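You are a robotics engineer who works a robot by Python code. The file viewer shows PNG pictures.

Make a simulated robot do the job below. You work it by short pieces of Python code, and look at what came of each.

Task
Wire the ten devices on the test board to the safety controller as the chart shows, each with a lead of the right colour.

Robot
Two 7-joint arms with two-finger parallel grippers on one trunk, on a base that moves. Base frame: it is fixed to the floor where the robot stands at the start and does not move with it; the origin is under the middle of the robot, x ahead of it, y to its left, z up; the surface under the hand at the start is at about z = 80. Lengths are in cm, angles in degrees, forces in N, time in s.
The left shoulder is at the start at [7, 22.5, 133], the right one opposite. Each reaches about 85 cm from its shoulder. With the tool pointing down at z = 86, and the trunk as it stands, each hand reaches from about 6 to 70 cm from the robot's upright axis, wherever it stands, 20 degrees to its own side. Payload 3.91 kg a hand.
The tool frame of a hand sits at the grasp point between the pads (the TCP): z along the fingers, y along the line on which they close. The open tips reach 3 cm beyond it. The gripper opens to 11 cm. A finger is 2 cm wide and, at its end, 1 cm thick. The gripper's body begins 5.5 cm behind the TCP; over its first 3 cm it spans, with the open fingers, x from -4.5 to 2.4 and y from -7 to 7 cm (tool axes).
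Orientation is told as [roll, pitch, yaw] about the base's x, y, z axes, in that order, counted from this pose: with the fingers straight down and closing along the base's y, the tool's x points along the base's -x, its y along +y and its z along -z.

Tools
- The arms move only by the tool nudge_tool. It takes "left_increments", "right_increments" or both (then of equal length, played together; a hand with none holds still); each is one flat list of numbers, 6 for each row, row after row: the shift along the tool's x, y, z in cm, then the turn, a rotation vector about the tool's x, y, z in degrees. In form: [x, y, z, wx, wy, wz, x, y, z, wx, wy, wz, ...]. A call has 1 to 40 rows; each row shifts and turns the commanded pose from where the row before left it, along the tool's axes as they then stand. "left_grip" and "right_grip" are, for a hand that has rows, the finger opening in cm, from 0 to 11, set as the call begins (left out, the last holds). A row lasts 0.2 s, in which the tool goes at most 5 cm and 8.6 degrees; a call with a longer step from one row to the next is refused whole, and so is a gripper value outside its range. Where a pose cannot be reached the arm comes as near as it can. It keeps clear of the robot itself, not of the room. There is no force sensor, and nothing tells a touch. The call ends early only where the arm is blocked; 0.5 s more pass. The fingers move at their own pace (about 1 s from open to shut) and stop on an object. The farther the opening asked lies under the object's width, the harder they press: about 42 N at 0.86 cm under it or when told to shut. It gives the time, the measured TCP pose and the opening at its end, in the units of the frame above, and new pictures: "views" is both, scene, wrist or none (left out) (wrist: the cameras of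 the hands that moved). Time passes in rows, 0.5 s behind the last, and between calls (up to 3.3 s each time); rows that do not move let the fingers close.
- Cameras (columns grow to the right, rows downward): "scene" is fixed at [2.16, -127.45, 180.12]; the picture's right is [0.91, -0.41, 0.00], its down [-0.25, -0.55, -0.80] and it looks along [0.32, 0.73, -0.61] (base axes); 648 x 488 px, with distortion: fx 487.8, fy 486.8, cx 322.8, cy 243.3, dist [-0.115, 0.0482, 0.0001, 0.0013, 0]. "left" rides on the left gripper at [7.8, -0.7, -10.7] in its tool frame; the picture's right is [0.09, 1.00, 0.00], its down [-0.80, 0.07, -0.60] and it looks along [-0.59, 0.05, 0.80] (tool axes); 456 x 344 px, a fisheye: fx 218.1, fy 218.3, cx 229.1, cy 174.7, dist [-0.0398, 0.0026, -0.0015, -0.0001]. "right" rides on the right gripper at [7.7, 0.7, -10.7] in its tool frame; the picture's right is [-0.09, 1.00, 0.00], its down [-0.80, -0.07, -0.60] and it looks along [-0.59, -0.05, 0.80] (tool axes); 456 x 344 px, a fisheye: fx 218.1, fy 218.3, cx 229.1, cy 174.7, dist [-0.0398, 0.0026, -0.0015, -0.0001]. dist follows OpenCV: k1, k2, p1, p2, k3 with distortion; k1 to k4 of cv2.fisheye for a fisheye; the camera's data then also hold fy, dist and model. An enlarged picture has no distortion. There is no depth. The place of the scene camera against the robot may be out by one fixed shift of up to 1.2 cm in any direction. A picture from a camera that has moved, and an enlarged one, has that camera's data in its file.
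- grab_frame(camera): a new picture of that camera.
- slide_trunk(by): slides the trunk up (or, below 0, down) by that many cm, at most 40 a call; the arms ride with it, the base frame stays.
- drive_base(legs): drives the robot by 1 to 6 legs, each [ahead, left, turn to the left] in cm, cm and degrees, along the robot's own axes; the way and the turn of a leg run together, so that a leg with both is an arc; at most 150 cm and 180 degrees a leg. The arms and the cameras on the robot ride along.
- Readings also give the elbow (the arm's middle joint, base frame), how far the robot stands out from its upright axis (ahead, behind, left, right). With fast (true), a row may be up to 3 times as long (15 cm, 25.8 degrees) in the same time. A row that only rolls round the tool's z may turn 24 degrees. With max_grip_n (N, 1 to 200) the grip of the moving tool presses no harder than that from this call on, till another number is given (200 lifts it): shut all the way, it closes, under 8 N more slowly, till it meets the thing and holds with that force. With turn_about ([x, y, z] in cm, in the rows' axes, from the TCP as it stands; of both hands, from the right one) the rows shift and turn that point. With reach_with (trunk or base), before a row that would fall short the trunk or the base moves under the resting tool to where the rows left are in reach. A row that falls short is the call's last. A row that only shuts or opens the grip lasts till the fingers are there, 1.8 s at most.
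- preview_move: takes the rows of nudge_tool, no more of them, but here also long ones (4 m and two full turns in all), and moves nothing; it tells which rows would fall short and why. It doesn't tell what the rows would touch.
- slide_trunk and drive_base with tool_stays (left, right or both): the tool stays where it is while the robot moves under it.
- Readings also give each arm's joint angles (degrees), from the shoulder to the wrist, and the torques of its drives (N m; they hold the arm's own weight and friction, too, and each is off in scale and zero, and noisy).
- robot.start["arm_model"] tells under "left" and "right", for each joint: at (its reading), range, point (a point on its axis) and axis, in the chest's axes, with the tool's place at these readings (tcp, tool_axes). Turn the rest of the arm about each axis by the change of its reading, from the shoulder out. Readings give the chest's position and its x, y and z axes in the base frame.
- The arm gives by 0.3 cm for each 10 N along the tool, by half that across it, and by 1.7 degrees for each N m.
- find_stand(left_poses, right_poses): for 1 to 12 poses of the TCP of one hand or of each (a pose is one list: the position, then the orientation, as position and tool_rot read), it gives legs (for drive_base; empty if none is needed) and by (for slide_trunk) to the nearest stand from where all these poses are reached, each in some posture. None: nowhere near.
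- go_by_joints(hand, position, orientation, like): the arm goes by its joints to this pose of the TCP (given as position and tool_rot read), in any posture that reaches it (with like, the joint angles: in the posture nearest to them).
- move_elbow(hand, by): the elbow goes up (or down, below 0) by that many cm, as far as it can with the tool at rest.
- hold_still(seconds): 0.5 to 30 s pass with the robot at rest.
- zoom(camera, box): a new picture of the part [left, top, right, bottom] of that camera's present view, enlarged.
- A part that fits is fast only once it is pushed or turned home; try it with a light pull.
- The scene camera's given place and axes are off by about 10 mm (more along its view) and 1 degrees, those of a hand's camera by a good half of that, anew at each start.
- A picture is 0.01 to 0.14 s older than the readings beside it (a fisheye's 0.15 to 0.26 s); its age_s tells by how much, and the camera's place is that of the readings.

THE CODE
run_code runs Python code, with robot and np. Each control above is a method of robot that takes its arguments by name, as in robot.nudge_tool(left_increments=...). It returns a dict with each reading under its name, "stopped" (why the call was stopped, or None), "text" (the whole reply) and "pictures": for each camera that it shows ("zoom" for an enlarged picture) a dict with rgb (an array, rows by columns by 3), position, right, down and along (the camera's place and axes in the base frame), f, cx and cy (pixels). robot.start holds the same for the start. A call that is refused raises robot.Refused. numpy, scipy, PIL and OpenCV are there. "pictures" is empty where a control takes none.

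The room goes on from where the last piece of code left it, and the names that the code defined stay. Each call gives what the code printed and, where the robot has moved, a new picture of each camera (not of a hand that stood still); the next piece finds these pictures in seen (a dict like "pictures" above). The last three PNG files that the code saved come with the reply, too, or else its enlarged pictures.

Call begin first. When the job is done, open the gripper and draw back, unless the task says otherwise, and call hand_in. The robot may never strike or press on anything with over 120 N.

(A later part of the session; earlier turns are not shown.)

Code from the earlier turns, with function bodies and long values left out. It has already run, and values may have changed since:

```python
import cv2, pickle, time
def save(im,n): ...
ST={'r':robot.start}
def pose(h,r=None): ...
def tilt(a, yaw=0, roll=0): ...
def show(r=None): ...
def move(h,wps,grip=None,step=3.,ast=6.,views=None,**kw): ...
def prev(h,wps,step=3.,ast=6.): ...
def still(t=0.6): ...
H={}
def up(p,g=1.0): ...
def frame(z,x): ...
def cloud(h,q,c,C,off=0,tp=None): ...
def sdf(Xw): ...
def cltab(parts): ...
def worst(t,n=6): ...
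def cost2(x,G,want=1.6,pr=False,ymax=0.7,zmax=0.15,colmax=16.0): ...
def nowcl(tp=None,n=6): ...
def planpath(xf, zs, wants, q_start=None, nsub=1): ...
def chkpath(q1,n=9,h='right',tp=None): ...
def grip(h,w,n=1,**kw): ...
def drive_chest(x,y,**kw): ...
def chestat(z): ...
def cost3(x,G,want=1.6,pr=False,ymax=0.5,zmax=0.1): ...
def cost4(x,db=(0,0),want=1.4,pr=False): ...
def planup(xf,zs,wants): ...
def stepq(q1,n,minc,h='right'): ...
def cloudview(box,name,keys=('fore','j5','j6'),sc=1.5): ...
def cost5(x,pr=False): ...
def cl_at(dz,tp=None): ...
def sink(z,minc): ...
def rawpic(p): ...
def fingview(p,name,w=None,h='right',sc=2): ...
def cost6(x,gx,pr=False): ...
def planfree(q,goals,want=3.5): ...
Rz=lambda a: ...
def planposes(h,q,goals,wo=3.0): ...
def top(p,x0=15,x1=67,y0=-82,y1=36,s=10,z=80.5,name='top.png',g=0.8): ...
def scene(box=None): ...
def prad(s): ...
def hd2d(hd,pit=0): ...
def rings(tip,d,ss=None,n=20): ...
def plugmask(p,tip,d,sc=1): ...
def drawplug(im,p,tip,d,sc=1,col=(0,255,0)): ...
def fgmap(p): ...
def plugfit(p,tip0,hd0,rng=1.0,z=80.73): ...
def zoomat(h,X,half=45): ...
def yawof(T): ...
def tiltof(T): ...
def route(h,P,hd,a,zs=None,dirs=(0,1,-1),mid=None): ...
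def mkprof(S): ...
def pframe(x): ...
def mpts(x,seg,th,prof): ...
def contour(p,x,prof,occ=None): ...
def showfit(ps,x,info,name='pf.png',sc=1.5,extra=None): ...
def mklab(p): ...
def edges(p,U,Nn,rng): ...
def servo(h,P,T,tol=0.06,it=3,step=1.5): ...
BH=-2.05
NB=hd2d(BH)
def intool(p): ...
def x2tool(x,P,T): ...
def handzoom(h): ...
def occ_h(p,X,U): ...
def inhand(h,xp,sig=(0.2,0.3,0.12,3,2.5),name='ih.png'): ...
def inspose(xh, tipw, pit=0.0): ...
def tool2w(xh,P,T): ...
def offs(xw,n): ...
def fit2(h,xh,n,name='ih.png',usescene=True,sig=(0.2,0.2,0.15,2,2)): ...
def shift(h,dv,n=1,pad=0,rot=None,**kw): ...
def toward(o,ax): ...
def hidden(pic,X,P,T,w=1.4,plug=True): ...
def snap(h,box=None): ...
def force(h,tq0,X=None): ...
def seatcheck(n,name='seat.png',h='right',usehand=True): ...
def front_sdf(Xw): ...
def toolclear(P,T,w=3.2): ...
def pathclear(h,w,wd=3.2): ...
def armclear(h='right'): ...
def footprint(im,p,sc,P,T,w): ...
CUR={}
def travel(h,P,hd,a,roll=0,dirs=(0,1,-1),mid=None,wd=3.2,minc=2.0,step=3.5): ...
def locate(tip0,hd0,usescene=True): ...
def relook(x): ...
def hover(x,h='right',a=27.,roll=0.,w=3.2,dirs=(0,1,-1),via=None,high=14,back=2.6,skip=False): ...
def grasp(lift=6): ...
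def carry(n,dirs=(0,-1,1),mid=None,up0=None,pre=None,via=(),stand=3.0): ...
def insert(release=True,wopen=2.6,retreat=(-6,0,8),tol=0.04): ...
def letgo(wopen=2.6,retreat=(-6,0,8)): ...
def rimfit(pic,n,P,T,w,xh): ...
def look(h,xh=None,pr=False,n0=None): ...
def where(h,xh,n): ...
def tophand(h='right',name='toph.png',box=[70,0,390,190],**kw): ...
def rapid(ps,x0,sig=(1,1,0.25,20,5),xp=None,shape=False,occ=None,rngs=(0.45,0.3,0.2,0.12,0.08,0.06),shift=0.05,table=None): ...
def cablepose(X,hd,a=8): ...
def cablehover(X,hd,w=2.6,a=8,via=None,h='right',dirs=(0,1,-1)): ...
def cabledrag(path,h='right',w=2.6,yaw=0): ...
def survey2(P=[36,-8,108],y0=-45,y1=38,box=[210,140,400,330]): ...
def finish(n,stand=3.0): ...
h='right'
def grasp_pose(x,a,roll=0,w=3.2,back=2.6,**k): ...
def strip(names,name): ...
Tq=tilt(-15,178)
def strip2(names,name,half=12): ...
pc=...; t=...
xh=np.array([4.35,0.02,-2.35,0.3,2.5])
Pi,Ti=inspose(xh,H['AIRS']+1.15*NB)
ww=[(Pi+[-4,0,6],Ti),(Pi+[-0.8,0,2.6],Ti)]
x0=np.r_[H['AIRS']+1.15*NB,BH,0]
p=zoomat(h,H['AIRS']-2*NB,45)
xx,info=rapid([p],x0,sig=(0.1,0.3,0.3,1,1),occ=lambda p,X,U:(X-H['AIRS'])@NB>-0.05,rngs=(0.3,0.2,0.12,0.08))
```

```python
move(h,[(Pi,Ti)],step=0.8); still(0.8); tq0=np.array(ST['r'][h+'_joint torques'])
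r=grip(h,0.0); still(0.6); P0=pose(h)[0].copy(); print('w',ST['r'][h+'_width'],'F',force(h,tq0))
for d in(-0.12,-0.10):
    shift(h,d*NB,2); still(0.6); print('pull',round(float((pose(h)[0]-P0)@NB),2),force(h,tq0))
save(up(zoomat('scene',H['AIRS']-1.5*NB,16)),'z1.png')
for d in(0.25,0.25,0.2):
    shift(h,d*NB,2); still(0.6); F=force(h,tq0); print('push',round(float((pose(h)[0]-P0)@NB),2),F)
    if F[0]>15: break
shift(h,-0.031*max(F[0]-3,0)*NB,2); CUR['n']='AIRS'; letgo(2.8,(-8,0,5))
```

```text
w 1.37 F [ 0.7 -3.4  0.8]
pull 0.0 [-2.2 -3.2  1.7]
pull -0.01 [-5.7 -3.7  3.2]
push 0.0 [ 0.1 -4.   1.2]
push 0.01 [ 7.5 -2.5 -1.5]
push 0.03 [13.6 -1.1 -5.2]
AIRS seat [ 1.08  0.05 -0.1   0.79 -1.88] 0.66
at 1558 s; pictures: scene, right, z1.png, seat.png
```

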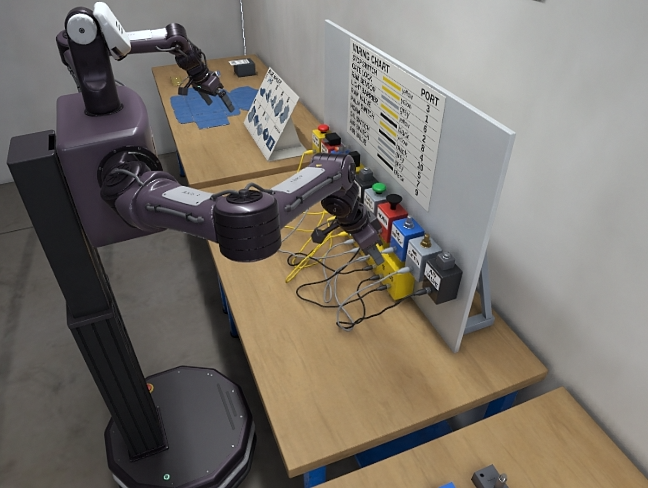

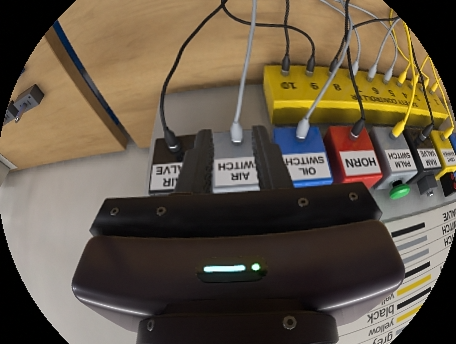

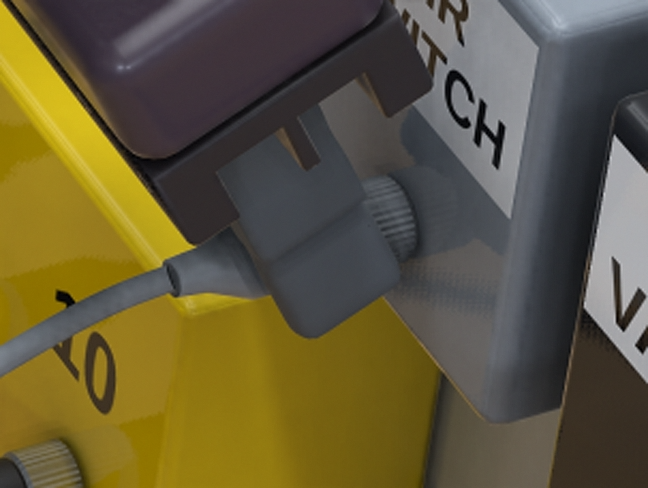

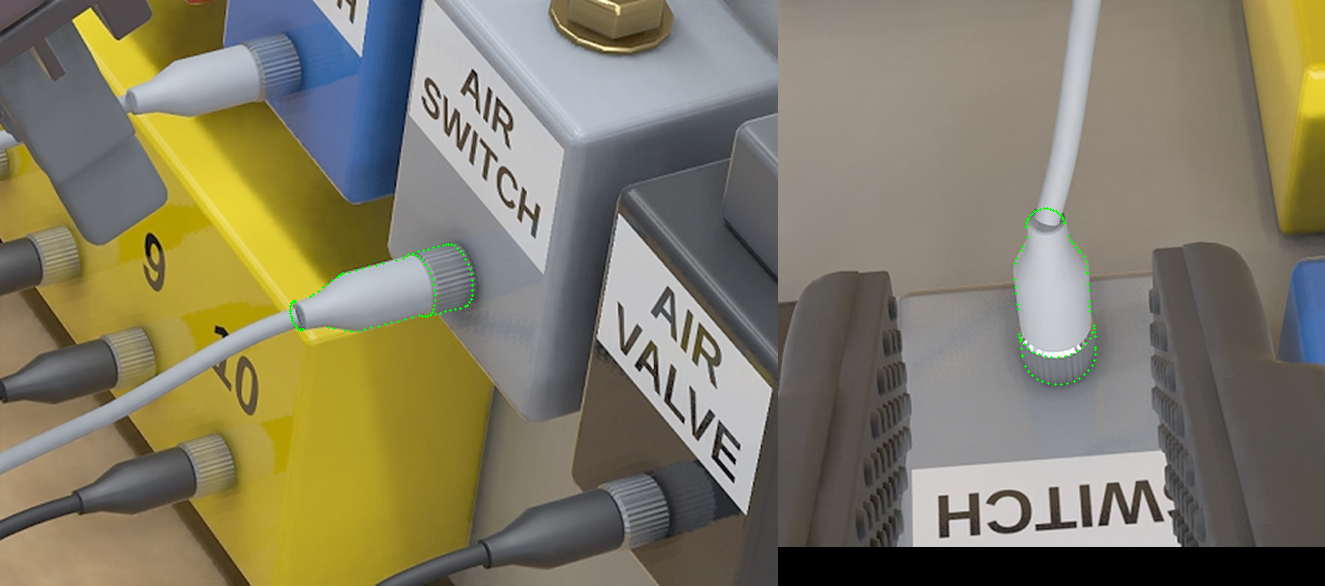

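```python
move(h,[(np.array([42,-52,113.]),tilt(25,0)),(np.array([34,-54,118.]),tilt(20,0))],step=2.5); grip(h,10.0); drive_chest(-22,-18); still(3.0); show()
save(up(scene([250,115,470,345])),'final.png')
```

```text
left [17.96, 36.98, 116.84] [-2.7, -26.9, 26.9] w 10.99 q [40.0, 114.6, -39.4, 111.8, -61.9, 4.9, 127.1] el [-22.4, 32.26, 141.86]
right [18.34, -49.89, 117.92] [-0.1, -20.2, -0.1] w 9.99 q [166.5, 79.0, -145.7, 132.8, -84.2, 6.4, 140.1] el [-11.39, -69.65, 138.17]
t 1565.9 base [-22.08, -18.08, 0.7] chest [-21.94, -17.98, 132.11] stopped None
at 1566 s; pictures: scene, right, left, final.png
```

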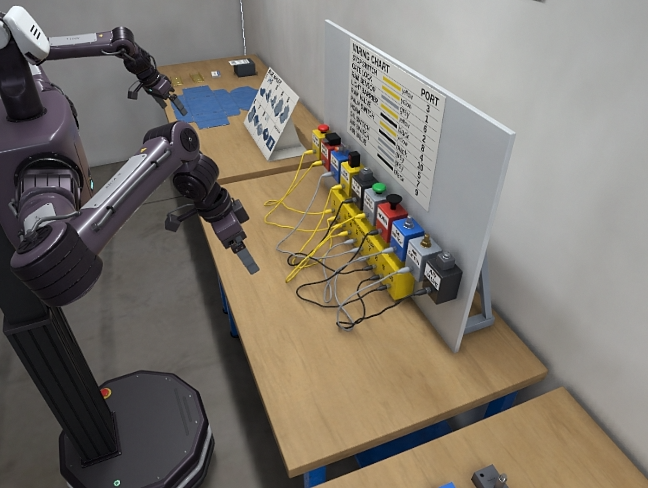

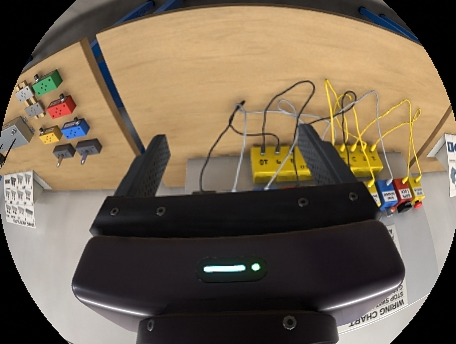

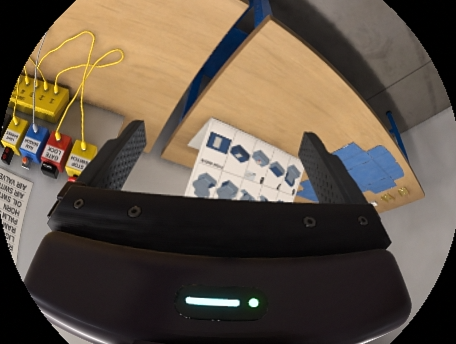

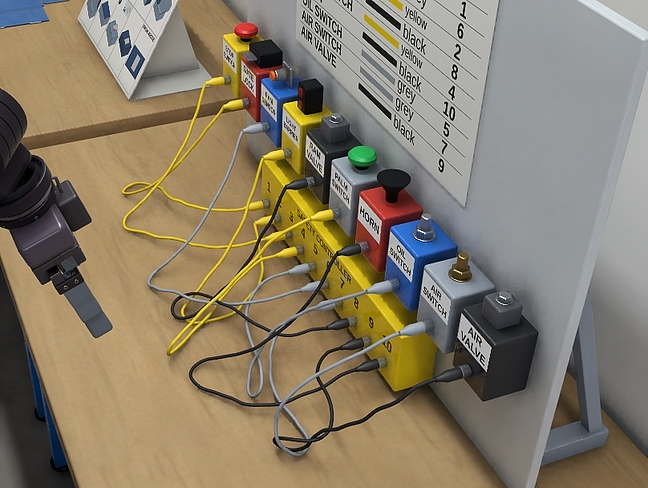

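Request:
hand_in()

```text
Handed in.
```

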